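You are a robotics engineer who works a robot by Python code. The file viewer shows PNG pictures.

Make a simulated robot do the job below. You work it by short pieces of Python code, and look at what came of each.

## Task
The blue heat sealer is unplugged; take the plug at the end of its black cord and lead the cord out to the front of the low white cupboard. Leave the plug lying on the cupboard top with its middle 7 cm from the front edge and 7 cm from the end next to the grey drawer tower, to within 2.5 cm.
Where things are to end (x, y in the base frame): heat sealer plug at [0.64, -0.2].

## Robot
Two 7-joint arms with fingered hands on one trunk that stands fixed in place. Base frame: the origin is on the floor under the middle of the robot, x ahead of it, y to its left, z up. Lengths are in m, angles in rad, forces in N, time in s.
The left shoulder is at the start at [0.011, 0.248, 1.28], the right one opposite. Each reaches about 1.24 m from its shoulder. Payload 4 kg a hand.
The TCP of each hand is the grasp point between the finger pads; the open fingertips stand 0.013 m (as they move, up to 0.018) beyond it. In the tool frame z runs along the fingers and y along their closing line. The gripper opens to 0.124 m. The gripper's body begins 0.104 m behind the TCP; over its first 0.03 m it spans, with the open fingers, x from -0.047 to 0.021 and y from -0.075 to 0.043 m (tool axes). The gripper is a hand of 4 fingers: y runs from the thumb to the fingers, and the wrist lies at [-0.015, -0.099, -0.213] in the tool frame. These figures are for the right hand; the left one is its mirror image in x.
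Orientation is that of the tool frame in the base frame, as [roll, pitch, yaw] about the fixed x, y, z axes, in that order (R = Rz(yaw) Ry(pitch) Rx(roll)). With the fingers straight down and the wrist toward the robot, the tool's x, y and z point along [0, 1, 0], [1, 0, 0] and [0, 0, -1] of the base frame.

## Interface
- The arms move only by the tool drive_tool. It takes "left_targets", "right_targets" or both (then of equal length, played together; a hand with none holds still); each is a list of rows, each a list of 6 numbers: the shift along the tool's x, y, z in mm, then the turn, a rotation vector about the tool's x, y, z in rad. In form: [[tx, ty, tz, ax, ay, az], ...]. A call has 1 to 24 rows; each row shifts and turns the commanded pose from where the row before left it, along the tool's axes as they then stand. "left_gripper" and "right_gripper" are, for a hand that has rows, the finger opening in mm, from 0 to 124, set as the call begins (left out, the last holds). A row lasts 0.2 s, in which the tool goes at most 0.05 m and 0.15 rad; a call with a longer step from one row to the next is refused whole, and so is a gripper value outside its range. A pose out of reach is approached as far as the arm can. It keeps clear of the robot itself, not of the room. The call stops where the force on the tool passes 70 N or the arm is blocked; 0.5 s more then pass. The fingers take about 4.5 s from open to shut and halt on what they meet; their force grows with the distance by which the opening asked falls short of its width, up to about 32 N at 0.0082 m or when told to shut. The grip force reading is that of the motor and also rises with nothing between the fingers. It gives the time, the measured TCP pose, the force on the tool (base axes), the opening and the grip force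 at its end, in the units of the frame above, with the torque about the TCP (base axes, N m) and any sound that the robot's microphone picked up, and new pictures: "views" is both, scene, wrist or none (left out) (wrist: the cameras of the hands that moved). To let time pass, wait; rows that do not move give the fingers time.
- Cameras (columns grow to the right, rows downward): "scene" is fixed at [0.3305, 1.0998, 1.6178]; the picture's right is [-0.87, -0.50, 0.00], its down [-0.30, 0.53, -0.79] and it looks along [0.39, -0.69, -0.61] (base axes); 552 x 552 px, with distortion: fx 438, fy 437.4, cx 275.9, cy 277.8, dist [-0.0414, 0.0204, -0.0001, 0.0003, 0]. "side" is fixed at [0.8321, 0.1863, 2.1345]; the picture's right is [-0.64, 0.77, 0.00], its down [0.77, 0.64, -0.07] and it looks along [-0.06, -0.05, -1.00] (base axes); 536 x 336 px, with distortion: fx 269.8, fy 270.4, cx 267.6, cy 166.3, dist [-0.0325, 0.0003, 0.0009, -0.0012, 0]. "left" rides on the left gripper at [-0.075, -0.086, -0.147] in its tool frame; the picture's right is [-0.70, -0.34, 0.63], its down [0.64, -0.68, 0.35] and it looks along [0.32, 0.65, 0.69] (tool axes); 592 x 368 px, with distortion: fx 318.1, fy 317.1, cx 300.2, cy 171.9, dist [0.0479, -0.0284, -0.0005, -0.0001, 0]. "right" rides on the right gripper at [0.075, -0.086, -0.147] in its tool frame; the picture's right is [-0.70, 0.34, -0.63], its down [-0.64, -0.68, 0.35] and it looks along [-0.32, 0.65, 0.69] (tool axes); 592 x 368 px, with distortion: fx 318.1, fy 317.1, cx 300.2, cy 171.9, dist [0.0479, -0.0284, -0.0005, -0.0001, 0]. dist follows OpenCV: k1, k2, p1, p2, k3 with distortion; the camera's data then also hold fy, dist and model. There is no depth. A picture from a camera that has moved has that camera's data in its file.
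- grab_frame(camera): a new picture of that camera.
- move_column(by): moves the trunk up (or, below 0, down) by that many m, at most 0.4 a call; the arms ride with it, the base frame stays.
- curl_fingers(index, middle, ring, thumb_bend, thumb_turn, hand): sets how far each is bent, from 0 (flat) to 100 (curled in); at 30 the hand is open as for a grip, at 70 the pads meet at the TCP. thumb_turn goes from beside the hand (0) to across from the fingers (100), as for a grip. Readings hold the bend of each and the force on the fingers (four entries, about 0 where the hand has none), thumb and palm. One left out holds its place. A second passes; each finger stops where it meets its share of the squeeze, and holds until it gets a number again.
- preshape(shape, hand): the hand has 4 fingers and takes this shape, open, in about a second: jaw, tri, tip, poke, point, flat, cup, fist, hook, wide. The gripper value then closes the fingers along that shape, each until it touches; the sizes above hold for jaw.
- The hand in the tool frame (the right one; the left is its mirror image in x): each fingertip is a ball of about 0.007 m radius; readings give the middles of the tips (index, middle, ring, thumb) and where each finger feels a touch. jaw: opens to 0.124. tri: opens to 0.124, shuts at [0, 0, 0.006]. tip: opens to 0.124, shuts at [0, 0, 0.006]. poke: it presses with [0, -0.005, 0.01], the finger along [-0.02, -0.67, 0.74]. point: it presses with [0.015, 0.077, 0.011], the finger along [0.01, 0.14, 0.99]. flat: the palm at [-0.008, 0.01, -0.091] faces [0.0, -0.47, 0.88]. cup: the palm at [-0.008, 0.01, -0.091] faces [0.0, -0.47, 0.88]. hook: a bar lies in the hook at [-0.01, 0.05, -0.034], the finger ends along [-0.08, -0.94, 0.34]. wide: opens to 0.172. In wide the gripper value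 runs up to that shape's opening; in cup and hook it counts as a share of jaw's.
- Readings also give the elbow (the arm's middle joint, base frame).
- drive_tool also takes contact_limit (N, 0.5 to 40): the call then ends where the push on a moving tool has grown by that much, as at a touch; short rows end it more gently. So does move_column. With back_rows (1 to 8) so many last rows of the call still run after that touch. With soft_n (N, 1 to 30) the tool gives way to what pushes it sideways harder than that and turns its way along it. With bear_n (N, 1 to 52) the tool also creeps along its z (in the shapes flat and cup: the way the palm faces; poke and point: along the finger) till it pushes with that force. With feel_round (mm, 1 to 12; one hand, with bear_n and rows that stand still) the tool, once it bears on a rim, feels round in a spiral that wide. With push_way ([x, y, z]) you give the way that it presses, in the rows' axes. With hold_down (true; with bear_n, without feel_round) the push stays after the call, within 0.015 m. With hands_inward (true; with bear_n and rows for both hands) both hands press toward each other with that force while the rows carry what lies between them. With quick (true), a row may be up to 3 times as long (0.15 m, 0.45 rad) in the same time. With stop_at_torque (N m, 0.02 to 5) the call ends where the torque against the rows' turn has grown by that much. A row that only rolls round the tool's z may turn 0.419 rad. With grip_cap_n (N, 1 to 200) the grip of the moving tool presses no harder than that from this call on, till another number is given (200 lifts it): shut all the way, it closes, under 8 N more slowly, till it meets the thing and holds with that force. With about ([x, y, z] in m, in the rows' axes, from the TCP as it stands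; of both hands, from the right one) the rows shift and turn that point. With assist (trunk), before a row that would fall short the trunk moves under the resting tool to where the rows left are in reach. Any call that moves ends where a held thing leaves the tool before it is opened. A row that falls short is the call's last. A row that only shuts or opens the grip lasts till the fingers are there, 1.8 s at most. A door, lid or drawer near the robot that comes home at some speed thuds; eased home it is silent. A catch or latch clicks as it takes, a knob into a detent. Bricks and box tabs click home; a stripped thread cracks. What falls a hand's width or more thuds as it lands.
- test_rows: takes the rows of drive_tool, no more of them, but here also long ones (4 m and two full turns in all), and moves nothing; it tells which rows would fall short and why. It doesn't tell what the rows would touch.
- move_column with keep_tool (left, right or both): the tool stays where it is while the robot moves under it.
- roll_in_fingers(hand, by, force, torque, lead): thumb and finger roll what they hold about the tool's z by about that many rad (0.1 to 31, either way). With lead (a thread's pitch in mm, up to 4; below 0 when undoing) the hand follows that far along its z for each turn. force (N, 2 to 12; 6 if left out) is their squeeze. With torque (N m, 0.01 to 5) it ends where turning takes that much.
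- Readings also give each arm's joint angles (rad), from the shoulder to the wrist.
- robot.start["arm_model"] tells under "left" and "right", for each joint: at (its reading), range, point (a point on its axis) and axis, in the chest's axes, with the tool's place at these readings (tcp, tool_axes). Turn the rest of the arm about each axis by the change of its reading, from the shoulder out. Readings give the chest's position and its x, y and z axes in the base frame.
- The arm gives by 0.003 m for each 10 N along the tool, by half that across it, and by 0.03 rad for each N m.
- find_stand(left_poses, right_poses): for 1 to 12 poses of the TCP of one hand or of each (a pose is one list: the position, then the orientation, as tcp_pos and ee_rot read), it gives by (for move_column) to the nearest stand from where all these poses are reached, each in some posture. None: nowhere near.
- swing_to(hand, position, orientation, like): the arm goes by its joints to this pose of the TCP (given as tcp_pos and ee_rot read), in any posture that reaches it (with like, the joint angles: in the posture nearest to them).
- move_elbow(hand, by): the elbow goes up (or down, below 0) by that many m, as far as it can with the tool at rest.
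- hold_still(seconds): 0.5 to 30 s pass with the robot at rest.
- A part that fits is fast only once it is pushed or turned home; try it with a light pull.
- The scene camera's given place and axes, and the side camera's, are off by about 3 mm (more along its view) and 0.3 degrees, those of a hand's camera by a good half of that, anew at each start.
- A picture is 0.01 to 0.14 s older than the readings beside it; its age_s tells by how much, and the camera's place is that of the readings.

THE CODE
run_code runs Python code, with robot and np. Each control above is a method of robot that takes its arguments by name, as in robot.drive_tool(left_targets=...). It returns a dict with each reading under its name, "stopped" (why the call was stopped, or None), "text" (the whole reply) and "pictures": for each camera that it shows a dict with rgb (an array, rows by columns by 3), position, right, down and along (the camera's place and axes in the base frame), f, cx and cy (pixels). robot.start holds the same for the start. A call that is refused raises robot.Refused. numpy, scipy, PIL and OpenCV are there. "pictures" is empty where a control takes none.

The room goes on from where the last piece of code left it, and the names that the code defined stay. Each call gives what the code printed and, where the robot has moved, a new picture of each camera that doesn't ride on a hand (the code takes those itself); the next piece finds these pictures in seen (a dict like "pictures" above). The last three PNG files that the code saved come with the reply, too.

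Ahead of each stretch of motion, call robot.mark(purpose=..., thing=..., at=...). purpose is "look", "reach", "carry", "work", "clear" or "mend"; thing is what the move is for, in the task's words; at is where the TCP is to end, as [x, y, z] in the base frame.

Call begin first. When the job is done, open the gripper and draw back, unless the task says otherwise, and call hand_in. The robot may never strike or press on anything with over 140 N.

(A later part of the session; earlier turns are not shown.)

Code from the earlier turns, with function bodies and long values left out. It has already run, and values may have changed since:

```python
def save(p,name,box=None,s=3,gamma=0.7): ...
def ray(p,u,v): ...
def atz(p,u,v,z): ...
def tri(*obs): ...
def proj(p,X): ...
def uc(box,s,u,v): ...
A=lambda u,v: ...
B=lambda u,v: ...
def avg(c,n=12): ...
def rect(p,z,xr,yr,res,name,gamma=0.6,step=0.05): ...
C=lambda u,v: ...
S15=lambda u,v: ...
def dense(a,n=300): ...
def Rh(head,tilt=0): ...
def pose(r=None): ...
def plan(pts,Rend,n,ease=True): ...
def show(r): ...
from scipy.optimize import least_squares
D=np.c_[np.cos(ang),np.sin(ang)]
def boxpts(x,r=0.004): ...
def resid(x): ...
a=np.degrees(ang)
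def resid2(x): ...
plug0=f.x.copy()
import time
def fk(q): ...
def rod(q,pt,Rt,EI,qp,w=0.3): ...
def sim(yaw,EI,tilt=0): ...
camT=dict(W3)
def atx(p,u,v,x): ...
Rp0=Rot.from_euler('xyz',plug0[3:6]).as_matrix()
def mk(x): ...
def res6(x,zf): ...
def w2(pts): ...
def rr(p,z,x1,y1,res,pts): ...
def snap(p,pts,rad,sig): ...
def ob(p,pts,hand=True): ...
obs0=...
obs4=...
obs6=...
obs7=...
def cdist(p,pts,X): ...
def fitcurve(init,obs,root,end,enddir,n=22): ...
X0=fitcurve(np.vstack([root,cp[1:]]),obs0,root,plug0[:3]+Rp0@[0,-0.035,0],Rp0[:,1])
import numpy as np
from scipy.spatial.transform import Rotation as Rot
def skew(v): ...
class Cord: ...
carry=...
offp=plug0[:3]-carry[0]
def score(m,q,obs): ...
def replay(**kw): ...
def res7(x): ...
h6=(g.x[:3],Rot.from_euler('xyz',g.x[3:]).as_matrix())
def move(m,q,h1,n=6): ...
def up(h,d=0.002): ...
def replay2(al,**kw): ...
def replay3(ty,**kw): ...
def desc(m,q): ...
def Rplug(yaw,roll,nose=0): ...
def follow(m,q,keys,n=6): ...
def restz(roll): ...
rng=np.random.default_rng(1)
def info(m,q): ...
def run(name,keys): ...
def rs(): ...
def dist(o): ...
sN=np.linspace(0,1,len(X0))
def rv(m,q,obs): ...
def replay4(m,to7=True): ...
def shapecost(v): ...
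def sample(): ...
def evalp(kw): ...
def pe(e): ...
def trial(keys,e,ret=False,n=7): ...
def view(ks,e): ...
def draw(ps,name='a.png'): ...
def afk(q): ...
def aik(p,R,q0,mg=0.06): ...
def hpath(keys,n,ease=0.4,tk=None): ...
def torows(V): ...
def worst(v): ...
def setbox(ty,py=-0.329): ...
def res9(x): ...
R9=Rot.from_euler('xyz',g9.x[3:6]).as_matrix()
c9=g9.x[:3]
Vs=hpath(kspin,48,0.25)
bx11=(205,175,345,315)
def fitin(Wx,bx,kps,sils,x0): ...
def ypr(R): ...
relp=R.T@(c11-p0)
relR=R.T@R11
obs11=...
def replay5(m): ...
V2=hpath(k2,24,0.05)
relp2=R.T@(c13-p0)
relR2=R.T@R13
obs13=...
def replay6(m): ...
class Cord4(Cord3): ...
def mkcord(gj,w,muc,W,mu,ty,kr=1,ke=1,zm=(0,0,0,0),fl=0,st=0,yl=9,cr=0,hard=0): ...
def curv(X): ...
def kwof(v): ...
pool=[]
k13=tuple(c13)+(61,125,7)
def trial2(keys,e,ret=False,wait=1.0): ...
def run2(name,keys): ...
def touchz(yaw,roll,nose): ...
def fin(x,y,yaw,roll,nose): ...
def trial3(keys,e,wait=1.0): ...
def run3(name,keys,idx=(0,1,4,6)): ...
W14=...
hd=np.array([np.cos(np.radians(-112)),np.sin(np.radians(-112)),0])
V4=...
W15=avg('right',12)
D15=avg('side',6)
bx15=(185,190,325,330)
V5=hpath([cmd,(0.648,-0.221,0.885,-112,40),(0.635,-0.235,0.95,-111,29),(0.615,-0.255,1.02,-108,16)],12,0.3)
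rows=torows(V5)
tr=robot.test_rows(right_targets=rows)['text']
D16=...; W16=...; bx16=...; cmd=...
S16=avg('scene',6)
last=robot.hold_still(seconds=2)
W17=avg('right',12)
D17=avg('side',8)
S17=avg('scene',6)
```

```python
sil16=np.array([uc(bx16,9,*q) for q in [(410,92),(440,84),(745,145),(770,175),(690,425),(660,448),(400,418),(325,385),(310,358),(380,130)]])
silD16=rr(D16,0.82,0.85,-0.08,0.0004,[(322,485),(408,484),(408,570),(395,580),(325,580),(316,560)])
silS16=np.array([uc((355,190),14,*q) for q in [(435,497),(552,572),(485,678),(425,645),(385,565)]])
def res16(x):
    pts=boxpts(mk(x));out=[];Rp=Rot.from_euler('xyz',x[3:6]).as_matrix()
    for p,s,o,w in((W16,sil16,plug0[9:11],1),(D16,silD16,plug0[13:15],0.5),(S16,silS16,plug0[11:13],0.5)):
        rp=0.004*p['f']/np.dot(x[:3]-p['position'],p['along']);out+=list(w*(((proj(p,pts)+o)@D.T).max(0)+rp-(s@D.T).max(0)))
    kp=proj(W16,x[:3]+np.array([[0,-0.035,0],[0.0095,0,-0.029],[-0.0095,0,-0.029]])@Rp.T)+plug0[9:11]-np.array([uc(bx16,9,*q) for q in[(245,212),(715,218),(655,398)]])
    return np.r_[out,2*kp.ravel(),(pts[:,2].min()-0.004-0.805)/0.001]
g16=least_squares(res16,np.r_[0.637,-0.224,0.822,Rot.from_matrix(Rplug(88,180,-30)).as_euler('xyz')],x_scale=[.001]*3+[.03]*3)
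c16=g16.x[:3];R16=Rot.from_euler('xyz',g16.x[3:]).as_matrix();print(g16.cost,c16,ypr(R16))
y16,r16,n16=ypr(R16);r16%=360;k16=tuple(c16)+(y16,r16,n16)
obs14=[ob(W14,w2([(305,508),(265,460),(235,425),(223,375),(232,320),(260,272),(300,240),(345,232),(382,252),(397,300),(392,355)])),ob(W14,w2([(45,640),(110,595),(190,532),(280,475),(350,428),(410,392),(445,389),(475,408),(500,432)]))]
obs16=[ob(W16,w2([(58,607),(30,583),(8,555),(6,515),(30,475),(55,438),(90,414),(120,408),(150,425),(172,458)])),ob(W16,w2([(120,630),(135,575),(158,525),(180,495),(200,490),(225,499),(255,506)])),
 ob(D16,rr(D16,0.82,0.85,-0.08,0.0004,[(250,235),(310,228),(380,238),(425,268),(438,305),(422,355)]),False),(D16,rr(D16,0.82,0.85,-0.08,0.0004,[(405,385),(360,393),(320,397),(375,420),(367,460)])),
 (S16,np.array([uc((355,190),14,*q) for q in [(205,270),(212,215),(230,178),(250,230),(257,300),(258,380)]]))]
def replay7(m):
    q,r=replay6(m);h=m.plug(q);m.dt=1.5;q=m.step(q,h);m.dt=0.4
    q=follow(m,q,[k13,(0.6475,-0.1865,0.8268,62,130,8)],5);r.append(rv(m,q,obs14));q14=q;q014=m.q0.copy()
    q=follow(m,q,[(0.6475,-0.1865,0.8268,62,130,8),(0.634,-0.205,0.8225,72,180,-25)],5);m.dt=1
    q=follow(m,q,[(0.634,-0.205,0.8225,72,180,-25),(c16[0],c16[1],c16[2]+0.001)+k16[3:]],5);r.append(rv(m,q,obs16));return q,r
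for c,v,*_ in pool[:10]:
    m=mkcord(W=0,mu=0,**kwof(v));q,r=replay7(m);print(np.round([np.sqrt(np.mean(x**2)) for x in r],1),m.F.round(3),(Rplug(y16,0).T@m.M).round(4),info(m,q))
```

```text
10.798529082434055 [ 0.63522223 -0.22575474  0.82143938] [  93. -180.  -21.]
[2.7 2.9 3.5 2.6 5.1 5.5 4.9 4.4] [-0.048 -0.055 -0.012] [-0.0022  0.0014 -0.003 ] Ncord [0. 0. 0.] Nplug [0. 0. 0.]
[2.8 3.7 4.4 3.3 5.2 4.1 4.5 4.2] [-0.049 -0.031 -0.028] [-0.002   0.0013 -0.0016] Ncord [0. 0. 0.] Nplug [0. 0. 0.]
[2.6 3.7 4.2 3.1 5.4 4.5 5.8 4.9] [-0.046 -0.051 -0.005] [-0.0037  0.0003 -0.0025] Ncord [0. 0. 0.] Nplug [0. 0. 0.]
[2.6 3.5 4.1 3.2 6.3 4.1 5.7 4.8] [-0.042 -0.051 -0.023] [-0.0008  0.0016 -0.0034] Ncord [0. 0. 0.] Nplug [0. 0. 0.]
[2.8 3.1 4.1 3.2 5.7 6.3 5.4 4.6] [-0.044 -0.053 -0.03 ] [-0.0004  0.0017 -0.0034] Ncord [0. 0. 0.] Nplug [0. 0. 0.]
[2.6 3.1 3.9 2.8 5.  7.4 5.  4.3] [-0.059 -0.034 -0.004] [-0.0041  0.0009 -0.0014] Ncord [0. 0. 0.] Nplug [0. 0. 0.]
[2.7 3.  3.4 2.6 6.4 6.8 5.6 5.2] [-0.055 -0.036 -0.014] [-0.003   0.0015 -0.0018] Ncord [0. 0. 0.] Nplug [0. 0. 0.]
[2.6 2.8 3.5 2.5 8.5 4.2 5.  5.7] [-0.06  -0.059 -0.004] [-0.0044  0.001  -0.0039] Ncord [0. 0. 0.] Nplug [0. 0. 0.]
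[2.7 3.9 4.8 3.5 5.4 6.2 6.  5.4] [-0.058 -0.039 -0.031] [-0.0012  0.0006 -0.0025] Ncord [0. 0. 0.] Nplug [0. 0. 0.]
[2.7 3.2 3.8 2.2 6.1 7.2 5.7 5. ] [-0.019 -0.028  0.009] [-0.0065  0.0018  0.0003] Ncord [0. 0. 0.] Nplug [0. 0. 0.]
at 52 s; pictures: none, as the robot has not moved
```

```python
E3=[]
for i,(W_,mu_) in zip((0,1,2,5,7,9),[(0.07,0.8),(0.08,0.55),(0.1,0.6),(0.1,0.6),(0.1,0.75),(0.1,0.55)]):
    kw=kwof(pool[i][1]);m=mkcord(W=0,mu=0,**kw);q,r=replay7(m);e=dict(kw=dict(kw,W=W_,mu=mu_),q=q,q0=m.q0.copy());E3.append(e)
    m=mkcord(**e['kw']);m.q0=e['q0'].copy();m.dt=0.02;print(desc(m,m.settle(q,50)))
def trial4(keys,e,wait=0.3,ret=False):
    m=mkcord(**e['kw']);m.q0=e['q0'].copy();q=e['q'];ks=[k16]+keys
    for i in range(len(keys)):
        m.dt=0.25;q=follow(m,q,ks[i:i+2],5);h=(np.array(ks[i+1][:3]),Rplug(*ks[i+1][3:]));m.dt=wait if i<len(keys)-1 else 0.8;q=m.step(q,h)
        if ret: print(m.F.round(2),m.M.round(3),info(m,q));PS.append(m.fk(q)[0])
    m.dt=0.02;q=m.step(q,h);q=m.settle(q,60);c,R_=m.plug(q);p,_,x=m.fk(q);pen,nn=m.con(x)
    if ret: PS.append(p)
    return np.r_[(c-[0.64,-0.2,0.8035])*1000,ypr(R_),m.kc*pen[m.ic:].sum()/e['kw']['W'],p[:,2].max()]
def run4(keys,idx=(0,1,3,5),wait=0.3): print([tuple(round(float(x),3) for x in k) for k in keys],'\n   ',' | '.join('%.0f %.0f %.0f y%.0f r%.0f n%.0f N%.1f h%.2f'%tuple(trial4(keys,E3[i],wait)) for i in idx))
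t0=time.time();F_=fin(0.642,-0.195,75,180,0)
run4([F_])
for k1 in [(0.64,-0.15,0.825,60,180,0),(0.63,-0.12,0.825,60,180,0),(0.63,-0.12,0.83,60,180,25),(0.6,-0.08,0.83,55,180,10),(0.62,-0.08,0.83,20,180,10),(0.62,-0.03,0.83,20,180,10),(0.55,-0.08,0.83,55,180,10),(0.66,-0.19,0.83,65,180,30)]:
    run4([k1,F_])
print(time.time()-t0)
```

```text
[ 0.633 -0.227  0.82 ] yaw 86 roll 179 nose -22
[ 0.633 -0.227  0.82 ] yaw 86 roll 179 nose -22
[ 0.633 -0.227  0.82 ] yaw 88 roll 180 nose -24
[ 0.633 -0.227  0.82 ] yaw 88 roll 180 nose -26
[ 0.633 -0.227  0.82 ] yaw 87 roll 179 nose -23
[ 0.633 -0.226  0.821] yaw 95 roll 179 nose -31
[(0.642, -0.195, 0.815, 75.0, 180.0, 0.0)] 
    -5 5 16 y66 r180 n-19 N1.4 h0.92 | -4 5 16 y69 r180 n-19 N1.4 h0.93 | -4 5 16 y71 r-180 n-22 N1.3 h0.92 | -5 6 18 y73 r180 n-30 N1.4 h0.94
[(0.64, -0.15, 0.825, 60.0, 180.0, 0.0), (0.642, -0.195, 0.815, 75.0, 180.0, 0.0)] 
    -4 5 15 y67 r180 n-17 N1.3 h0.92 | -3 5 15 y70 r180 n-18 N1.4 h0.92 | -3 5 16 y71 r180 n-20 N1.2 h0.92 | -5 6 18 y73 r180 n-30 N1.4 h0.94
[(0.63, -0.12, 0.825, 60.0, 180.0, 0.0), (0.642, -0.195, 0.815, 75.0, 180.0, 0.0)] 
    -4 5 15 y67 r180 n-18 N1.4 h0.92 | -3 5 15 y70 r180 n-18 N1.4 h0.92 | -3 6 16 y71 r180 n-21 N1.3 h0.92 | -5 6 18 y73 r180 n-30 N1.4 h0.94
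[(0.63, -0.12, 0.83, 60.0, 180.0, 25.0), (0.642, -0.195, 0.815, 75.0, 180.0, 0.0)] 
    -4 5 15 y66 r180 n-16 N1.4 h0.92 | -3 5 15 y70 r180 n-17 N1.4 h0.92 | -3 5 16 y71 r180 n-19 N1.3 h0.92 | -4 6 17 y73 r180 n-27 N1.4 h0.94
[(0.6, -0.08, 0.83, 55.0, 180.0, 10.0), (0.642, -0.195, 0.815, 75.0, 180.0, 0.0)] 
    -4 5 16 y67 r180 n-19 N1.4 h0.92 | -4 5 16 y70 r180 n-19 N1.4 h0.93 | -4 6 16 y71 r180 n-21 N1.3 h0.92 | -3 5 17 y75 r-180 n-24 N1.4 h0.94
[(0.62, -0.08, 0.83, 20.0, 180.0, 10.0), (0.642, -0.195, 0.815, 75.0, 180.0, 0.0)] 
    -5 5 15 y65 r180 n-18 N1.4 h0.92 | -4 5 15 y68 r180 n-18 N1.4 h0.92 | -4 5 16 y70 r-180 n-21 N1.3 h0.92 | -5 6 18 y73 r180 n-30 N1.4 h0.94
[(0.62, -0.03, 0.83, 20.0, 180.0, 10.0), (0.642, -0.195, 0.815, 75.0, 180.0, 0.0)] 
    1 11 18 y85 r164 n-17 N2.6 h0.91 | -4 5 16 y69 r180 n-19 N1.4 h0.93 | -4 6 16 y71 r180 n-22 N1.3 h0.92 | -5 6 17 y72 r180 n-27 N1.4 h0.94
[(0.55, -0.08, 0.83, 55.0, 180.0, 10.0), (0.642, -0.195, 0.815, 75.0, 180.0, 0.0)] 
    -5 5 16 y66 r180 n-20 N1.4 h0.92 | -4 5 16 y69 r180 n-21 N1.5 h0.93 | -4 6 16 y71 r180 n-23 N1.3 h0.92 | -6 7 18 y73 r180 n-32 N1.5 h0.94
[(0.66, -0.19, 0.83, 65.0, 180.0, 30.0), (0.642, -0.195, 0.815, 75.0, 180.0, 0.0)] 
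    -3 4 14 y67 r180 n-11 N1.3 h0.91 | -2 4 13 y67 r180 n-9 N1.3 h0.92 | -2 4 13 y69 r180 n-10 N1.2 h0.92 | -2 5 15 y70 r180 n-17 N1.3 h0.94
19.19189715385437
at 52 s; pictures: none, as the robot has not moved
```

```python
t0=time.time()
for mu_ in (0.4,0.3,0.22):
    for e in E3: e['kw']['mu']=mu_
    run4([F_])
for e in E3: e['kw']['mu']=0.27
SR=[];U=rng.uniform
while time.time()-t0<200:
    n_=U(0,40);k1=(U(0.58,0.69),U(-0.21,-0.08),U(0.824,0.86),U(45,100),U(160,215),n_)
    if k1[0]>0.635 and k1[1]>-0.185-(k1[0]-0.66)*0.5: continue
    ks=[k1,fin(0.645,-0.193,U(60,90),180,0)];o=np.array([trial4(ks,E3[i]) for i in (3,5)])
    SR.append((np.hypot(o[:,0],o[:,1]).mean()+0.3*np.abs(o[:,5]).mean(),ks,o))
SR.sort(key=lambda r:r[0]);print(len(SR))
for c,ks,o in SR[:14]: print(round(c),np.round(ks[0],3),round(ks[1][3]),' | '.join('%.0f %.0f %.0f y%.0f r%.0f n%.0f N%.1f h%.2f'%tuple(x) for x in o))
```

```text
[(0.642, -0.195, 0.815, 75.0, 180.0, 0.0)] 
    -5 5 15 y66 r180 n-19 N1.4 h0.92 | -4 5 15 y69 r180 n-19 N1.4 h0.93 | -4 5 16 y70 r-180 n-21 N1.3 h0.92 | -4 2 18 y75 r180 n-31 N1.4 h0.94
[(0.642, -0.195, 0.815, 75.0, 180.0, 0.0)] 
    -6 4 15 y66 r180 n-18 N1.3 h0.92 | -4 5 15 y69 r180 n-19 N1.4 h0.93 | -4 5 16 y70 r-180 n-21 N1.3 h0.92 | -1 -7 18 y82 r180 n-32 N1.4 h0.94
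[(0.642, -0.195, 0.815, 75.0, 180.0, 0.0)] 
    -12 -2 15 y73 r180 n-16 N1.3 h0.92 | -8 2 15 y71 r180 n-18 N1.4 h0.92 | -7 2 16 y73 r180 n-21 N1.2 h0.92 | 3 -29 18 y94 r179 n-36 N1.5 h0.95
145
10 [ 6.3000e-01 -1.0600e-01  8.3800e-01  9.2511e+01  2.1045e+02  6.1860e+00] 62 -4 7 14 y75 r180 n-14 N1.2 h0.92 | 1 -0 16 y84 r180 n-20 N1.4 h0.94
10 [ 6.34000e-01 -1.10000e-01  8.53000e-01  8.21770e+01  1.94883e+02
  3.17380e+01] 79 -5 5 14 y79 r180 n-11 N1.2 h0.92 | 2 5 15 y80 r179 n-17 N1.4 h0.94
11 [ 6.23000e-01 -8.60000e-02  8.32000e-01  9.92220e+01  1.98488e+02
  3.21630e+01] 77 -7 5 13 y84 r179 n-7 N1.2 h0.92 | 1 8 14 y91 r180 n-10 N1.4 h0.94
11 [  0.601  -0.187   0.833  49.72  175.289  38.618] 73 -5 5 15 y66 r-180 n-16 N1.2 h0.92 | 0 -3 17 y75 r180 n-24 N1.4 h0.94
11 [ 5.97000e-01 -1.00000e-01  8.35000e-01  7.68750e+01  1.93292e+02
  3.85820e+01] 64 -6 6 15 y71 r180 n-16 N1.3 h0.92 | -1 -1 16 y83 r180 n-24 N1.4 h0.94
11 [  0.674  -0.197   0.844  78.421 173.321  39.417] 85 1 5 13 y76 r179 n-7 N1.1 h0.90 | 5 -10 15 y80 r179 n-15 N1.3 h0.93
11 [ 6.34000e-01 -9.20000e-02  8.27000e-01  7.83760e+01  1.95338e+02
  1.68840e+01] 80 -6 5 14 y78 r180 n-12 N1.2 h0.92 | 2 7 14 y80 r180 n-14 N1.4 h0.94
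11 [ 5.90000e-01 -8.50000e-02  8.25000e-01  7.07870e+01  1.80428e+02
  2.78300e+00] 76 -6 -5 14 y92 r180 n-11 N1.1 h0.91 | -4 -3 16 y80 r180 n-23 N1.4 h0.94
12 [ 6.02000e-01 -8.20000e-02  8.54000e-01  6.24460e+01  1.89226e+02
  2.53930e+01] 71 -4 6 16 y70 r180 n-20 N1.3 h0.92 | -1 -2 17 y77 r180 n-26 N1.4 h0.94
12 [ 6.32000e-01 -1.02000e-01  8.45000e-01  9.40900e+01  1.94131e+02
  2.04990e+01] 81 -5 5 14 y83 r179 n-11 N1.2 h0.92 | 3 8 15 y86 r180 n-16 N1.4 h0.94
12 [ 6.23000e-01 -1.34000e-01  8.26000e-01  7.77050e+01  1.70723e+02
  2.18210e+01] 72 -4 6 15 y70 r180 n-19 N1.3 h0.92 | 1 -3 17 y80 r180 n-27 N1.4 h0.95
12 [ 5.90000e-01 -1.07000e-01  8.40000e-01  9.88130e+01  1.95488e+02
  9.56100e+00] 73 -6 6 16 y74 r180 n-21 N1.3 h0.92 | -2 2 16 y80 r-180 n-22 N1.4 h0.94
13 [  0.592  -0.192   0.843  55.552 160.363  39.411] 78 -6 4 15 y69 r180 n-17 N1.2 h0.92 | -0 -5 17 y77 r180 n-25 N1.4 h0.94
13 [  0.676  -0.194   0.827  75.462 182.14   32.184] 71 3 7 12 y69 r180 n-4 N1.1 h0.91 | 6 -11 14 y74 r180 n-14 N1.3 h0.93
at 52 s; pictures: none, as the robot has not moved
```

```python
t0=time.time()
for e in E3: e['kw']['mu']=0.04
F_=fin(0.645,-0.195,82,180,0)
run4([F_],(0,3,5))
for k1 in [(0.63,-0.12,0.835,80,190,25),(0.63,-0.10,0.835,80,190,25),(0.63,-0.08,0.835,80,190,25),(0.625,-0.06,0.835,80,190,25),(0.63,-0.10,0.835,95,190,30),(0.63,-0.08,0.835,95,190,30),(0.63,-0.08,0.835,65,190,25),(0.63,-0.08,0.83,80,180,0),(0.61,-0.08,0.835,90,195,30),(0.64,-0.12,0.835,90,200,30)]:
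    run4([k1,F_],(0,3,5))
PS=[];trial4([(0.63,-0.14,0.84,85,185,15),(0.63,-0.08,0.835,80,190,25),F_],E3[5],ret=True);draw(PS)
print(time.time()-t0)
```

```text
[(0.645, -0.195, 0.815, 82.0, 180.0, 0.0)] 
    13 -73 9 y126 r148 n-26 N1.3 h0.91 | -9 -54 13 y104 r-169 n-20 N1.2 h0.92 | 91 -84 -3 y-125 r25 n-56 N1.0 h0.87
[(0.63, -0.12, 0.835, 80.0, 190.0, 25.0), (0.645, -0.195, 0.815, 82.0, 180.0, 0.0)] 
    -20 -35 15 y102 r167 n-5 N1.1 h0.91 | -10 -59 18 y118 r156 n-6 N1.1 h0.91 | 49 -93 -89 y135 r105 n-79 N0.1 h0.83
[(0.63, -0.1, 0.835, 80.0, 190.0, 25.0), (0.645, -0.195, 0.815, 82.0, 180.0, 0.0)] 
    -19 -42 17 y107 r156 n-3 N1.1 h0.91 | 40 -79 5 y146 r101 n-40 N1.4 h0.89 | 81 -90 -3 y-157 r34 n-58 N1.1 h0.85
[(0.63, -0.08, 0.835, 80.0, 190.0, 25.0), (0.645, -0.195, 0.815, 82.0, 180.0, 0.0)] 
    -14 -53 19 y114 r137 n-0 N1.1 h0.90 | 38 -81 6 y145 r98 n-35 N1.4 h0.89 | 75 -90 -4 y-177 r59 n-63 N1.2 h0.85
[(0.625, -0.06, 0.835, 80.0, 190.0, 25.0), (0.645, -0.195, 0.815, 82.0, 180.0, 0.0)] 
    -16 -59 20 y116 r128 n-1 N1.1 h0.89 | 35 -83 7 y147 r97 n-34 N1.4 h0.89 | 67 -89 -3 y173 r71 n-59 N1.4 h0.86
[(0.63, -0.1, 0.835, 95.0, 190.0, 30.0), (0.645, -0.195, 0.815, 82.0, 180.0, 0.0)] 
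    6 -66 16 y121 r111 n-11 N1.4 h0.89 | 34 -89 -0 y139 r132 n-26 N1.5 h0.91 | 59 -93 -37 y155 r79 n-60 N0.2 h0.84
[(0.63, -0.08, 0.835, 95.0, 190.0, 30.0), (0.645, -0.195, 0.815, 82.0, 180.0, 0.0)] 
    4 -67 17 y121 r107 n-9 N1.3 h0.89 | 30 -90 -0 y143 r137 n-21 N1.4 h0.91 | 46 -86 2 y141 r108 n-37 N1.4 h0.89
[(0.63, -0.08, 0.835, 65.0, 190.0, 25.0), (0.645, -0.195, 0.815, 82.0, 180.0, 0.0)] 
    -22 -22 13 y93 r180 n-9 N1.2 h0.91 | -18 -38 14 y103 r179 n-12 N1.1 h0.92 | 81 -87 -4 y-152 r38 n-61 N1.1 h0.86
[(0.63, -0.08, 0.83, 80.0, 180.0, 0.0), (0.645, -0.195, 0.815, 82.0, 180.0, 0.0)] 
    2 -67 14 y125 r127 n-18 N1.4 h0.90 | 40 -80 5 y151 r100 n-38 N1.4 h0.90 | 74 -88 -2 y-166 r49 n-57 N1.3 h0.86
[(0.61, -0.08, 0.835, 90.0, 195.0, 30.0), (0.645, -0.195, 0.815, 82.0, 180.0, 0.0)] 
    -39 -5 11 y93 r180 n-1 N1.1 h0.91 | 36 -83 6 y146 r98 n-35 N1.4 h0.89 | 75 -92 -1 y-164 r38 n-53 N1.2 h0.86
[(0.64, -0.12, 0.835, 90.0, 200.0, 30.0), (0.645, -0.195, 0.815, 82.0, 180.0, 0.0)] 
    14 -67 16 y123 r112 n-11 N1.4 h0.89 | 44 -81 6 y145 r98 n-35 N1.3 h0.89 | 44 -95 -81 y108 r124 n-66 N0.2 h0.83
[ 0.06 -0.76  0.12] [-0.006 -0.019 -0.04 ] Ncord [-0.3  -0.35  0.  ] Nplug [0. 0. 0.]
[ 0.02 -0.35  0.18] [-0.014 -0.016 -0.024] Ncord [ 0.   -0.25  0.  ] Nplug [0. 0. 0.]
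[-0.06 -0.02 -0.05] [-0.004 -0.01  -0.   ] Ncord [0. 0. 0.] Nplug [0. 0. 0.]
45.045398473739624
at 52 s; pictures: a.png
```

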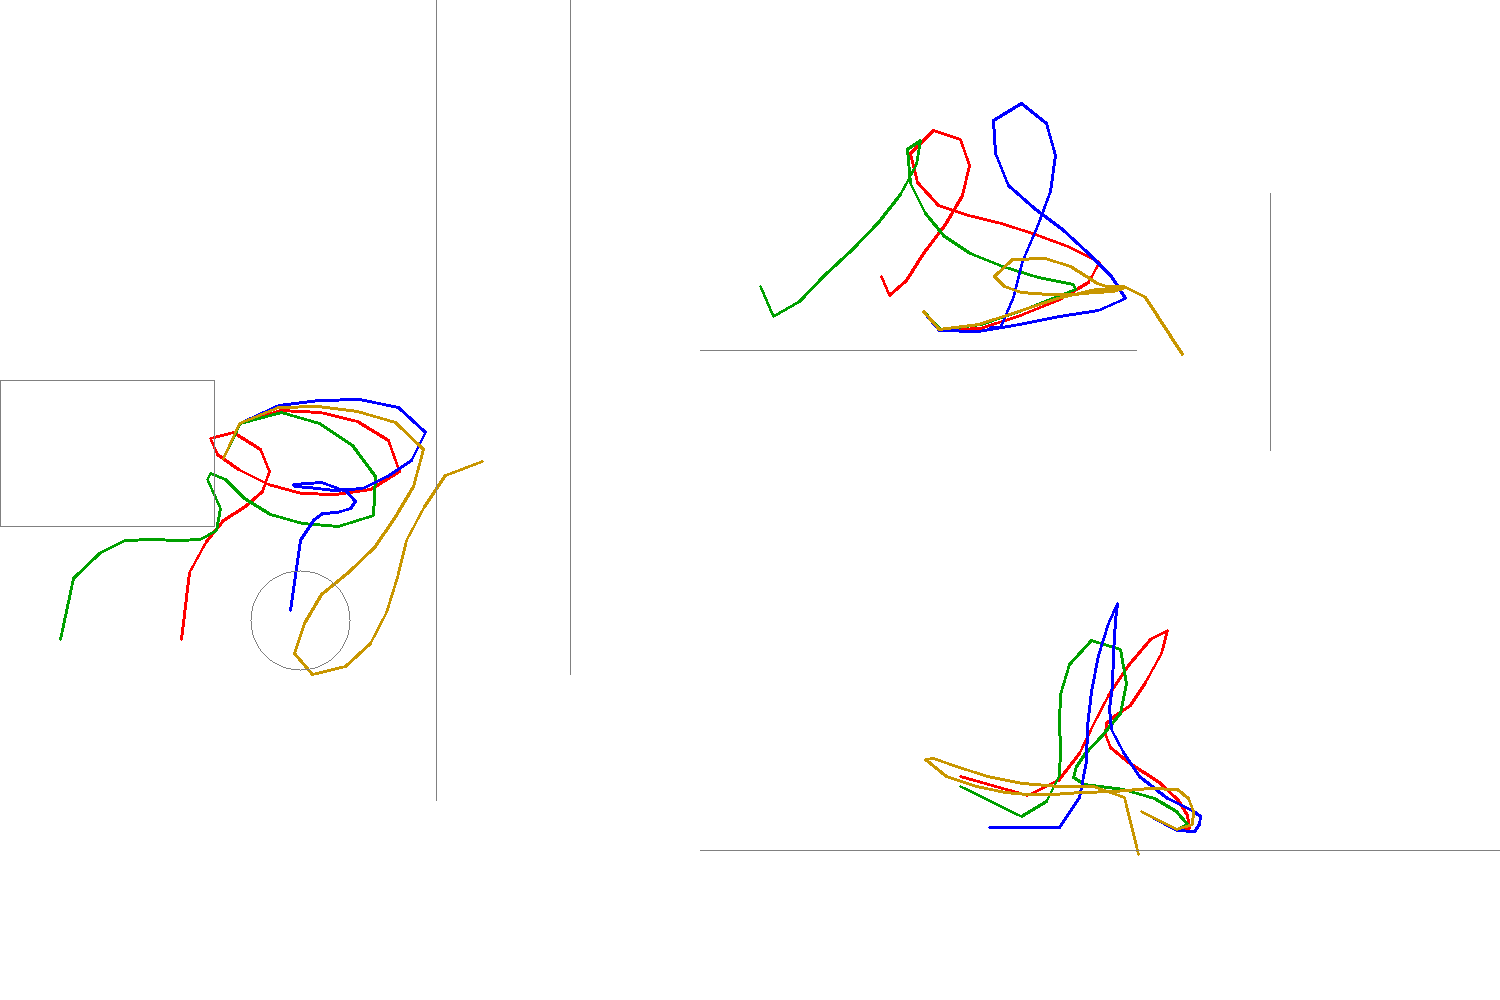

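```python
class Cord5(Cord3):
    dt=0.4
    def step(s,q,*A_,**k):
        q=Cord3.step(s,q,*A_,**k);d=q-s.q0;t=s.B[:,0];tw=(d*t).sum(1)[:,None];b=d-tw*t;n=np.linalg.norm(b,axis=1)[:,None]+1e-9
        s.q0=s.q0+(1-np.exp(-s.dt/s.tau))*(b*np.maximum(1-s.yl/n,0)+t*np.sign(tw)*np.maximum(np.abs(tw)-s.yt,0))
        return q
def mk5(gj,w,muc,ty,kr,ke,yl,yt,tau,W,mu):
    setbox(ty);X=X0.copy();X[:,2]-=0.003*np.sin(np.pi*sN)
    m=Cord5(X,plug0[:3],Rp0,gj=gj,w=w,muc=muc,W=W,mu=mu);m.K[0]*=kr;m.K[-1]*=ke;m.fl=0;m.yl=yl;m.yt=yt;m.tau=tau;return m
obs15=[ob(W15,w2([(265,540),(230,495),(197,460),(189,415),(210,365),(245,332),(290,320),(335,335),(365,385),(375,450),(368,520),(345,578),(300,635),(255,685),(228,728)])),ob(W15,w2([(280,725),(330,655),(375,590),(410,525),(435,492),(470,483),(500,487)])),
  ob(D15,rr(D15,0.82,0.85,-0.08,0.0004,[(245,238),(290,232),(350,246),(398,277),(420,320),(395,358),(365,376),(300,367),(245,350),(356,412),(347,448)]),False)]
k14=(0.6475,-0.1865,0.8268,62,130,8);k15=(0.633,-0.205,0.8205,72,180,-21)
def hist(m,free=True):
    q=np.zeros((m.n,3));m.dt=4;q=move(m,q,(plug0[:3]+[0,0,.001],Rp0),1);r=[rv(m,q,obs0)];m.dt=0.33;ex=[]
    for i in range(2,25,2):
        Rz=Rot.from_euler('z',0.89*i/24).as_matrix();h=(carry[i]+Rz@offp+[0,0,0.001],Rz@Rp0);q=m.step(q,h)
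    q=m.step(q,h);r.append(rv(m,q,obs4));m.dt=0.7
    q=move(m,q,(h[0]+[-0.005,0.002,-0.031],h[1]),2);m.dt=0.4
    q=move(m,q,up(h6,0.0),4);r.append(rv(m,q,obs6))
    if free:
        m.dt=0.0;c,R_=m.plug(m.settle(q,40));ex+=[np.linalg.norm(c-c9)*1000]
    m.dt=0.2;q=move(m,q,(c9,R9),3);m.dt=4;q=move(m,q,(c9,R9),2);r.append(rv(m,q,obs7));m.dt=0.4
    for v in Vs[2:25:2]:
        Rv=Rh(*v[3:]);h=(v[:3]+Rv@relp,Rv@relR);q=m.step(q,h)
    q=m.step(q,h);r.append(rv(m,q,obs11))
    for v in V2[2::2]:
        Rv=Rh(*v[3:]);h=(v[:3]+Rv@relp2,Rv@relR2);q=m.step(q,h)
    m.dt=0.5;q=m.step(q,h);p12=m.fk(q)[0];m.dt=0.75;q=m.step(q,h);q=m.step(q,h);r.append(rv(m,q,obs13));cr_=np.linalg.norm(m.fk(q)[0]-p12,axis=1).max()*1000
    m.dt=0.7;q=follow(m,q,[k13,k14],4);r.append(rv(m,q,obs14));m.dt=0.5
    q=follow(m,q,[k14,k15],5);r.append(rv(m,q,obs15))
    if free:
        m.dt=0.0;c,R_=m.plug(m.settle(q,40));ex+=[np.linalg.norm(c-c16)*1000]
    m.dt=1;q=follow(m,q,[k15,k16],4);q=follow(m,q,[k16,k16],2);r.append(rv(m,q,obs16))
    return q,np.array([np.sqrt(np.mean(x**2)) for x in r]+[0.3*x for x in ex]+[max(0,cr_-4)])
names='gj w muc ty kr ke yl yt tau W mu'.split()
def kw5(v): d=dict(zip(names,np.exp(v)));d['ty']=-d['ty'];return d
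mean=np.log([1.3,0.2,0.8,0.337,5,1.5,0.2,0.25,0.5,0.1,0.45]);sd=np.array([.2,.3,.35,.005,.6,.5,.25,.5,.9,.35,.35]);pool5=[]
def cem(T):
    global mean,sd
    t0=time.time()
    while time.time()-t0<T:
        for k in range(22):
            v=mean+sd*rng.normal(size=len(sd));m=mk5(**kw5(v));q,s=hist(m);pool5.append((np.linalg.norm(s),v,s,q,m.q0.copy()))
        pool5.sort(key=lambda r:r[0]);el=np.array([r[1] for r in pool5[:9]]);mean=el.mean(0);sd=0.8*sd+0.2*el.std(0)
    print(len(pool5))
    for c,v,s,*_ in pool5[:9]: print(round(c,1),s.round(1),' '.join('%s %.3f'%kv for kv in kw5(v).items()))
cem(260)
```

```text
110
16.8 [2.6 3.6 3.3 2.4 4.1 5.7 5.1 9.3 4.6 4.6 6.5 0. ] gj 1.708 w 0.171 muc 0.597 ty -0.339 kr 7.109 ke 2.835 yl 0.165 yt 0.183 tau 0.898 W 0.138 mu 0.579
17.1 [3.3 4.6 4.9 3.9 4.6 8.1 7.  6.1 4.1 2.5 5.1 1.4] gj 1.141 w 0.321 muc 0.639 ty -0.339 kr 1.724 ke 0.916 yl 0.206 yt 0.345 tau 0.768 W 0.142 mu 0.388
17.2 [2.9 4.2 3.8 2.  5.  8.2 5.2 8.  4.6 1.  6.4 2.3] gj 1.500 w 0.235 muc 0.867 ty -0.339 kr 2.543 ke 1.205 yl 0.205 yt 0.190 tau 0.826 W 0.167 mu 0.347
18.8 [2.8 4.  3.2 2.7 5.  6.6 4.2 9.1 4.5 8.7 6.7 0. ] gj 1.718 w 0.234 muc 0.448 ty -0.335 kr 3.690 ke 1.522 yl 0.212 yt 0.153 tau 0.304 W 0.113 mu 0.408
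19.5 [ 2.9  3.3  3.1  3.4  4.1  6.   4.8  9.5  4.7 10.5  6.7  0.2] gj 1.206 w 0.226 muc 0.990 ty -0.338 kr 3.108 ke 1.336 yl 0.213 yt 0.199 tau 0.275 W 0.111 mu 0.656
20.1 [ 2.8  3.2  3.   2.6  4.1  6.8  4.5  8.4  4.2 12.3  6.6  1.2] gj 1.330 w 0.225 muc 0.595 ty -0.336 kr 4.961 ke 1.653 yl 0.203 yt 0.406 tau 0.541 W 0.164 mu 0.456
20.5 [ 3.2  4.2  3.9  1.8  5.3 11.2  7.3  8.6  5.9  3.9  6.4  1.7] gj 1.376 w 0.317 muc 0.456 ty -0.340 kr 8.840 ke 1.736 yl 0.212 yt 0.128 tau 0.723 W 0.120 mu 0.422
20.6 [ 3.   4.8  3.   3.2  4.6  6.2  4.9  8.7  4.6 12.2  6.5  0.1] gj 1.687 w 0.292 muc 1.143 ty -0.337 kr 4.129 ke 1.319 yl 0.213 yt 0.265 tau 0.169 W 0.167 mu 0.603
20.8 [ 3.   4.3  2.5  2.3  5.1  7.9  4.4  7.7  4.4 11.5  6.6  5.4] gj 1.469 w 0.293 muc 0.425 ty -0.338 kr 4.755 ke 1.881 yl 0.213 yt 0.369 tau 0.192 W 0.223 mu 0.541
at 52 s; pictures: none, as the robot has not moved
```

```python
cem(270)
```

```text
242
16.8 [2.6 3.6 3.3 2.4 4.1 5.7 5.1 9.3 4.6 4.6 6.5 0. ] gj 1.708 w 0.171 muc 0.597 ty -0.339 kr 7.109 ke 2.835 yl 0.165 yt 0.183 tau 0.898 W 0.138 mu 0.579
17.0 [3.1 4.6 3.6 2.4 3.1 6.3 6.7 7.2 3.8 6.1 6.3 0. ] gj 1.407 w 0.292 muc 0.562 ty -0.339 kr 3.770 ke 1.164 yl 0.182 yt 0.153 tau 0.867 W 0.121 mu 0.469
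17.0 [3.  2.9 2.7 3.1 2.6 6.4 3.9 6.4 3.2 9.9 6.4 0.6] gj 0.974 w 0.251 muc 1.409 ty -0.338 kr 2.701 ke 1.734 yl 0.160 yt 0.156 tau 0.877 W 0.144 mu 0.380
17.1 [2.9 4.3 3.5 1.8 5.8 7.  4.5 8.4 4.5 3.6 6.7 0. ] gj 1.669 w 0.256 muc 0.884 ty -0.339 kr 2.251 ke 1.547 yl 0.212 yt 0.141 tau 0.207 W 0.117 mu 0.468
17.1 [3.3 4.6 4.9 3.9 4.6 8.1 7.  6.1 4.1 2.5 5.1 1.4] gj 1.141 w 0.321 muc 0.639 ty -0.339 kr 1.724 ke 0.916 yl 0.206 yt 0.345 tau 0.768 W 0.142 mu 0.388
17.2 [2.9 4.2 3.8 2.  5.  8.2 5.2 8.  4.6 1.  6.4 2.3] gj 1.500 w 0.235 muc 0.867 ty -0.339 kr 2.543 ke 1.205 yl 0.205 yt 0.190 tau 0.826 W 0.167 mu 0.347
17.4 [2.8 2.7 3.3 2.6 4.2 5.9 4.  8.9 4.4 7.1 6.8 3.1] gj 1.155 w 0.205 muc 0.762 ty -0.338 kr 4.480 ke 1.779 yl 0.192 yt 0.150 tau 0.435 W 0.127 mu 0.471
17.4 [3.2 5.  4.2 4.3 3.6 7.4 6.2 6.4 3.7 4.5 6.3 3.4] gj 1.387 w 0.317 muc 0.658 ty -0.338 kr 2.705 ke 1.056 yl 0.222 yt 0.241 tau 0.535 W 0.146 mu 0.373
17.6 [3.1 4.3 2.6 2.9 2.6 6.4 4.4 7.  3.3 9.8 6.4 1. ] gj 1.399 w 0.287 muc 0.838 ty -0.336 kr 5.234 ke 1.458 yl 0.181 yt 0.262 tau 0.710 W 0.148 mu 0.416
at 52 s; pictures: none, as the robot has not moved
```

```python
c15,R15=fitin(W15,bx15,[((0,-0.035,0),(492,380)),((0.0095,0,-0.03),(925,795)),((-0.0095,0,-0.03),(765,850))],
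  [([(640,335),(745,268),(780,272),(835,288)],(a>=240)&(a<=285)),([(800,655),(835,660),(980,608)],(a>=72)&(a<=100))],
  np.r_[k15[:3],Rot.from_matrix(Rplug(*k15[3:])).as_euler('xyz')])
print(c15,ypr(R15))
Rt=Rot.from_euler('xyz',[-2.351,-0.002,-0.387]).as_matrix();tips=np.array([0.6527,-0.2158,0.8431])+np.array([[0.0082,0.0329,0.0045],[-0.0087,0.0383,0.0046],[-0.0252,0.0332,0.0002],[0,-0.0338,0.0068]])@Rt.T
o_=np.array(W15['position']);c15b=o_+(c15-o_)*(0.822-o_[2])/(c15[2]-o_[2]);print(c15b)
loc=(tips-c15b)@R15;print(tips.round(3),loc.round(4),np.linalg.norm(np.maximum(np.abs(loc)-[0.018,0.0185,0.011],0),axis=1).round(4))
ER=[pool5[i] for i in (0,1,2,4,6,8)]
def mucrit(keys,e,wait=0.3,ret=False):
    m=mk5(**kw5(e[1]));m.q0=e[4].copy();q=e[3];ks=[k16]+keys
    for i in range(len(keys)):
        m.dt=0.25;q=follow(m,q,ks[i:i+2],5);h=(np.array(ks[i+1][:3]),Rplug(*ks[i+1][3:]));m.dt=(wait if i<len(keys)-1 else 0.8)/2;q=m.step(q,h);q=m.step(q,h)
        if ret: print(m.F.round(2),m.M.round(3),info(m,q));PS.append(m.fk(q)[0])
    m.dt=0;ok=0.6;first=None
    for mu_ in (0.45,0.33,0.25,0.19,0.14,0.1,0.07,0.04):
        m.mu[m.ic:]=mu_;q=m.settle(q,20);c,R_=m.plug(q)
        if first is None:
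            first=np.r_[(c-[0.64,-0.2,0.8035])*1000,ypr(R_)]
            if ret: PS.append(m.fk(q)[0])
        if np.hypot(c[0]-0.64,c[1]+0.2)>0.018: break
        ok=mu_
    return np.r_[ok,first]
def run5(keys,idx=(0,1,2,3),wait=0.3): print([tuple(round(float(x),3) for x in k) for k in keys],'\n   ',' | '.join('mu%.2f %.0f %.0f %.0f y%.0f r%.0f n%.0f'%tuple(mucrit(keys,ER[i],wait)) for i in idx))
t0=time.time()
run5([k15])
F_=fin(0.647,-0.193,75,180,0)
run5([F_])
for k1 in [(0.66,-0.19,0.83,65,180,30),(0.675,-0.19,0.83,65,180,25),(0.675,-0.19,0.83,80,180,25),(0.64,-0.16,0.83,60,180,25),(0.63,-0.10,0.835,65,190,25),(0.66,-0.19,0.83,20,180,15),(0.55,-0.15,0.83,70,180,15)]: run5([k1,F_])
print(time.time()-t0)
```

```text
cost 2.1827719380575266
[ 0.63368508 -0.20470528  0.82926395] [ 82. 144. -18.]
[ 0.63069332 -0.20145424  0.822     ]
[[ 0.653 -0.237  0.817]
 [ 0.636 -0.234  0.813]
 [ 0.621 -0.228  0.819]
 [ 0.663 -0.189  0.862]] [[ 0.0184 -0.0238  0.0301]
 [ 0.019  -0.0061  0.0284]
 [ 0.022   0.0069  0.0165]
 [ 0.0033 -0.0419 -0.0329]] [0.0198 0.0174 0.0068 0.032 ]
[(0.633, -0.205, 0.821, 72.0, 180.0, -21.0)] 
    mu0.14 -6 -4 16 y77 r179 n-24 | mu0.19 -6 -5 15 y75 r180 n-18 | mu0.14 -6 -5 16 y76 r179 n-20 | mu0.19 -5 -8 15 y64 r-179 n-16
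[(0.647, -0.193, 0.815, 75.0, 180.0, 0.0)] 
    mu0.14 0 8 16 y69 r179 n-24 | mu0.19 2 7 16 y70 r-180 n-20 | mu0.14 1 7 16 y69 r180 n-21 | mu0.19 6 1 15 y56 r-179 n-16
[(0.66, -0.19, 0.83, 65.0, 180.0, 30.0), (0.647, -0.193, 0.815, 75.0, 180.0, 0.0)] 
    mu0.14 2 7 15 y69 r180 n-16 | mu0.19 3 6 14 y68 r-180 n-13 | mu0.10 2 6 14 y66 r179 n-12 | mu0.19 7 -1 12 y54 r-179 n-6
[(0.675, -0.19, 0.83, 65.0, 180.0, 25.0), (0.647, -0.193, 0.815, 75.0, 180.0, 0.0)] 
    mu0.14 3 7 15 y71 r180 n-15 | mu0.19 3 6 14 y68 r180 n-12 | mu0.10 2 6 14 y67 r179 n-11 | mu0.19 7 -0 13 y55 r-179 n-7
[(0.675, -0.19, 0.83, 80.0, 180.0, 25.0), (0.647, -0.193, 0.815, 75.0, 180.0, 0.0)] 
    mu0.14 4 7 14 y73 r180 n-14 | mu0.14 4 6 14 y70 r180 n-11 | mu0.07 3 7 14 y69 r179 n-11 | mu0.19 6 1 13 y59 r-180 n-8
[(0.64, -0.16, 0.83, 60.0, 180.0, 25.0), (0.647, -0.193, 0.815, 75.0, 180.0, 0.0)] 
    mu0.10 0 7 16 y67 r179 n-21 | mu0.14 2 7 15 y69 r-180 n-17 | mu0.14 1 7 15 y68 r180 n-19 | mu0.19 6 -0 14 y55 r-179 n-13
[(0.63, -0.1, 0.835, 65.0, 190.0, 25.0), (0.647, -0.193, 0.815, 75.0, 180.0, 0.0)] 
    mu0.07 2 8 16 y73 r179 n-20 | mu0.14 4 7 15 y74 r-180 n-15 | mu0.10 3 8 15 y73 r180 n-16 | mu0.19 6 3 14 y63 r-179 n-11
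[(0.66, -0.19, 0.83, 20.0, 180.0, 15.0), (0.647, -0.193, 0.815, 75.0, 180.0, 0.0)] 
    mu0.14 -0 7 16 y67 r180 n-22 | mu0.19 2 7 16 y70 r-180 n-19 | mu0.14 1 7 16 y68 r180 n-20 | mu0.19 6 1 15 y56 r-179 n-16
[(0.55, -0.15, 0.83, 70.0, 180.0, 15.0), (0.647, -0.193, 0.815, 75.0, 180.0, 0.0)] 
    mu0.10 1 8 16 y70 r179 n-24 | mu0.19 2 7 16 y71 r-180 n-20 | mu0.14 1 8 16 y71 r180 n-21 | mu0.19 6 1 15 y56 r-179 n-16
51.9161434173584
at 52 s; pictures: none, as the robot has not moved
```

```python
print('thumb IP',atx(camT,546/2,497/2,0.009))
run5([(0.638,-0.212,0.826,86,180,-21),(0.640,-0.198,0.8205,80,180,-21)])
Gv=np.array([c16[0]+0.0075,c16[1]+0.0004,0.832,-87,0])
V6=hpath([cmd,(0.627,-0.24,0.95,-96,9),(0.640,-0.227,0.875,-88,1),Gv],14,0.5);rows=torows(V6)
V7=hpath([Gv,(0.645,-0.212,0.837,-93,0),(0.6465,-0.199,0.8315,-99,0)],6,0.6)
print(min(worst(v) for v in V6))
tr=robot.test_rows(right_targets=rows+torows(V7))['text'];print(tr)
if tr.startswith('every row'):
    robot.mark(purpose='mend',thing='heat sealer plug',at=[float(x) for x in Gv[:3]])
    last=robot.drive_tool(right_targets=rows,right_gripper=56);cmd=V6[-1].copy();show(last)
    W18=avg('right',10);save(W18,'a.png',None,2);save(np.clip(W18['rgb']*1.5,0,255),'c.png',bx11,7,0.7)
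```

```text
thumb IP [ 0.009  -0.013  -0.0141]
[(0.638, -0.212, 0.826, 86.0, 180.0, -21.0), (0.64, -0.198, 0.821, 80.0, 180.0, -21.0)] 
    mu0.14 -3 1 17 y73 r179 n-25 | mu0.19 -1 1 16 y75 r180 n-19 | mu0.14 -2 1 16 y73 r179 n-21 | mu0.19 2 -4 15 y61 r-179 n-17
-0.6291643336032722
every row is in reach
right fingertips at the last pose, as now bent (base frame): [[0.642, -0.268, 0.826], [0.626, -0.266, 0.826], [0.609, -0.264, 0.831], [0.656, -0.131, 0.831]]
stopped None
time_s 54.9
right_tcp_pos [0.6413, -0.2242, 0.8319]
right_ee_rot [-3.136, -0.005, 0.053]
right_force [-0.2, 0.3, -0.1]
right_ft_torque [-0.01, 0.0, 0.02]
right_grip_width 0.0564
right_grip_force 0.1
right_shape jaw
right_bend [52.0, 52.0, 52.0, 52.0, 100.0]
right_finger forces [0.0, 0.0, 0.0, 0.0, 0.0, 0.0]
right_fingertips [[0.0076, 0.0347, 0.0042], [-0.0087, 0.0354, 0.0057], [-0.0251, 0.0364, 0.0006], [0.0002, -0.0356, 0.0057]]
right_joint angles [1.473, 0.66, -1.908, 1.861, 1.136, -1.815, 2.787]
right_elbow [0.4389, -0.5384, 1.2229]
right joints allow a turn about the tool's z of [0.349, -2.443]
chest position [-0.023, -0.0016, 1.2799]
right 2.7555245610419714 None
at 55 s; pictures: scene, side, a.png, c.png
```

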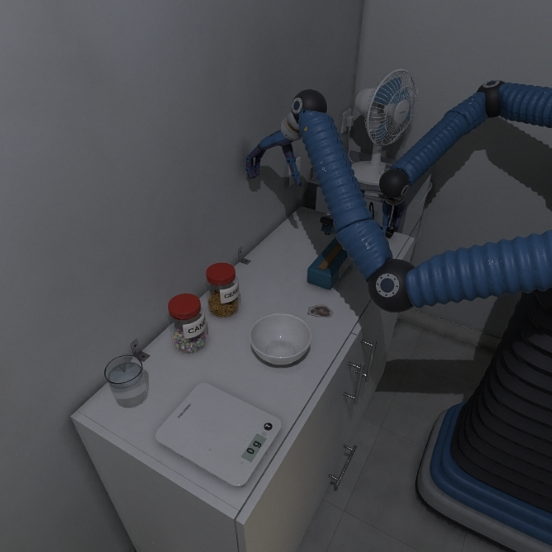

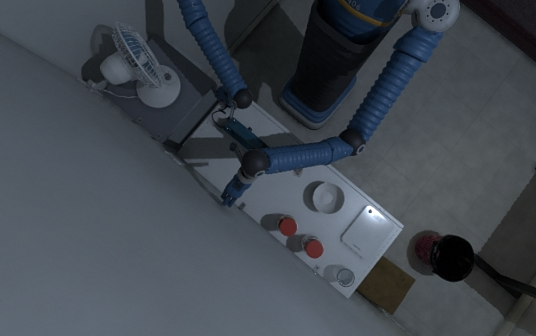

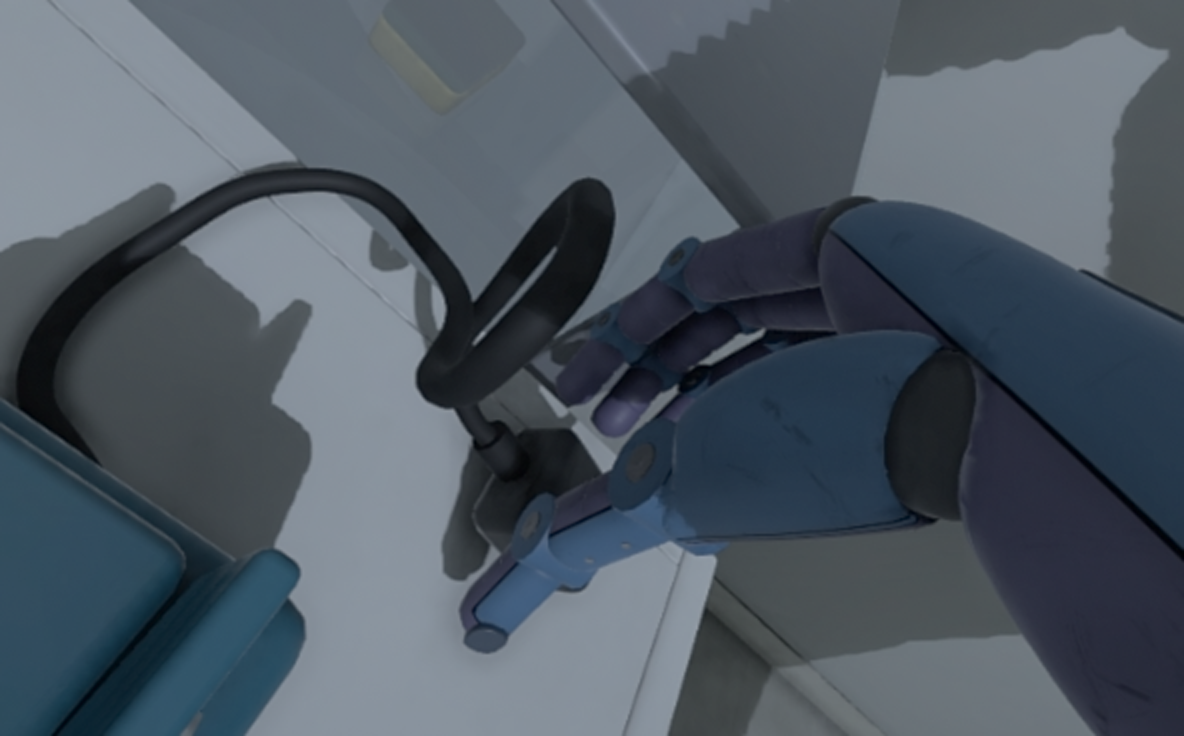

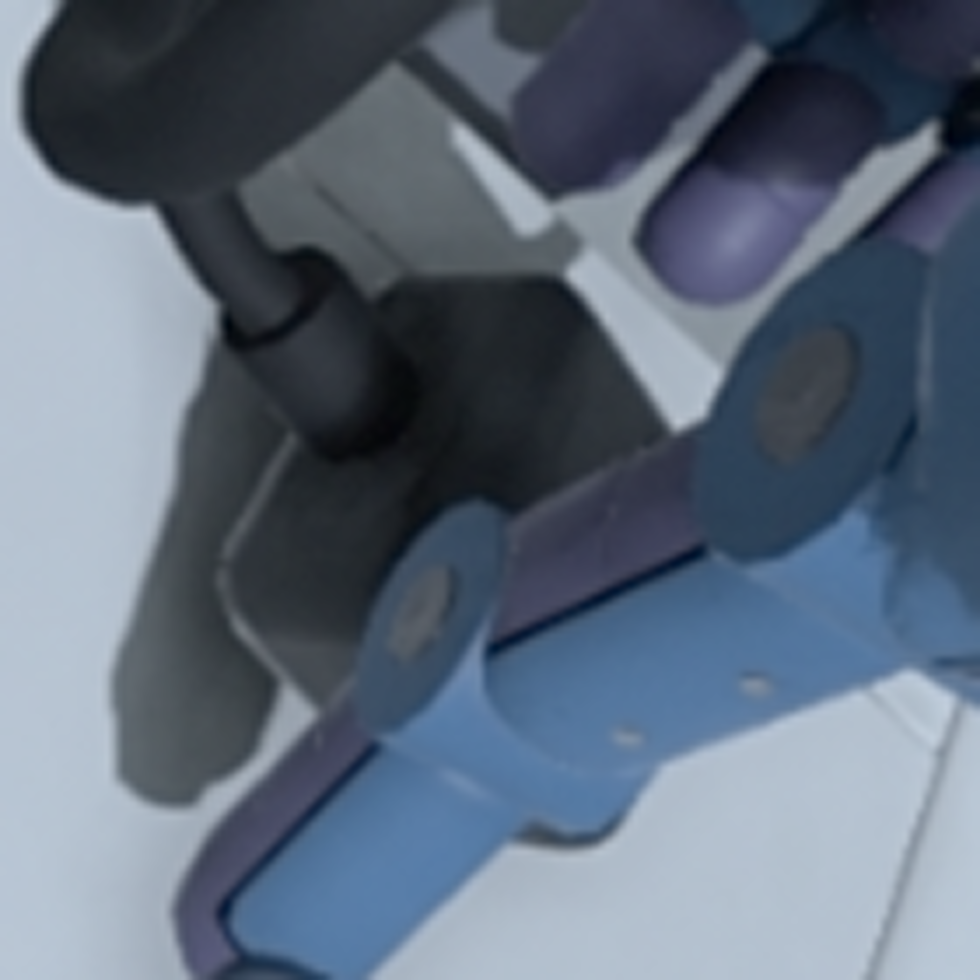

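```python
last=robot.drive_tool(right_targets=[[0]*6],right_gripper=26,grip_cap_n=9)
print(last['stopped'],last['right_grip_width'],last['right_finger forces'],last['right_force'])
Wg=avg('right',6);save(Wg,'c.png',None,1.5)
if last['stopped'] is None and 0.031<last['right_grip_width']<0.042:
    robot.mark(purpose='mend',thing='heat sealer plug',at=[0.6465,-0.199,0.8315])
    last=robot.drive_tool(right_targets=torows(V7));cmd=V7[-1].copy()
    print(last['stopped'],last['right_tcp_pos'],last['right_grip_width'],last['right_finger forces'],last['right_force'])
    Wh=avg('right',6);save(Wh,'b.png',None,1.5)
    if last['stopped'] is None:
        robot.mark(purpose='clear',thing='heat sealer plug',at=[0.6465,-0.199,0.8315])
        last=robot.drive_tool(right_targets=[[0]*6],right_gripper=60);show(last)
W19=avg('right',10);save(W19,'a.png',None,2)
```

```text
None 0.0385 [3.9, 3.0, 1.3, 0.0, 7.7, 0.0] [0.4, 0.1, 0.6]
right 3.5850222285590605 None
None [0.6447, -0.1983, 0.8326] 0.0389 [4.7, 3.9, 1.1, 0.1, 7.8, 0.0] [0.4, -0.7, 1.6]
right 3.2757862565270943 None
stopped None
time_s 59.4
right_tcp_pos [0.6442, -0.1989, 0.8298]
right_ee_rot [-3.138, -0.004, -0.16]
right_force [-0.8, 0.0, -0.7]
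right_mean force [-0.06, -0.18, 1.16]
right_ft_torque [-0.02, -0.01, 0.02]
right_grip_width 0.0598
right_grip_force 0.0
right_shape jaw
right_bend [51.0, 51.0, 50.0, 51.0, 100.0]
right_finger forces [0.0, 0.0, 0.0, 0.1, 0.1, 0.0]
right_fingertips [[0.0078, 0.0376, 0.0053], [-0.0093, 0.0374, 0.0044], [-0.0244, 0.0391, -0.0003], [-0.0002, -0.0385, 0.0059]]
right_joint angles [1.44, 0.6, -1.854, 1.784, 1.255, -1.878, 2.964]
right_elbow [0.4542, -0.5116, 1.2076]
right joints allow a turn about the tool's z of [0.0, -2.618]
chest position [-0.0208, -0.0006, 1.2778]
right 2.4074524598926854 None
at 59 s; pictures: scene, side, c.png, b.png, a.png
```

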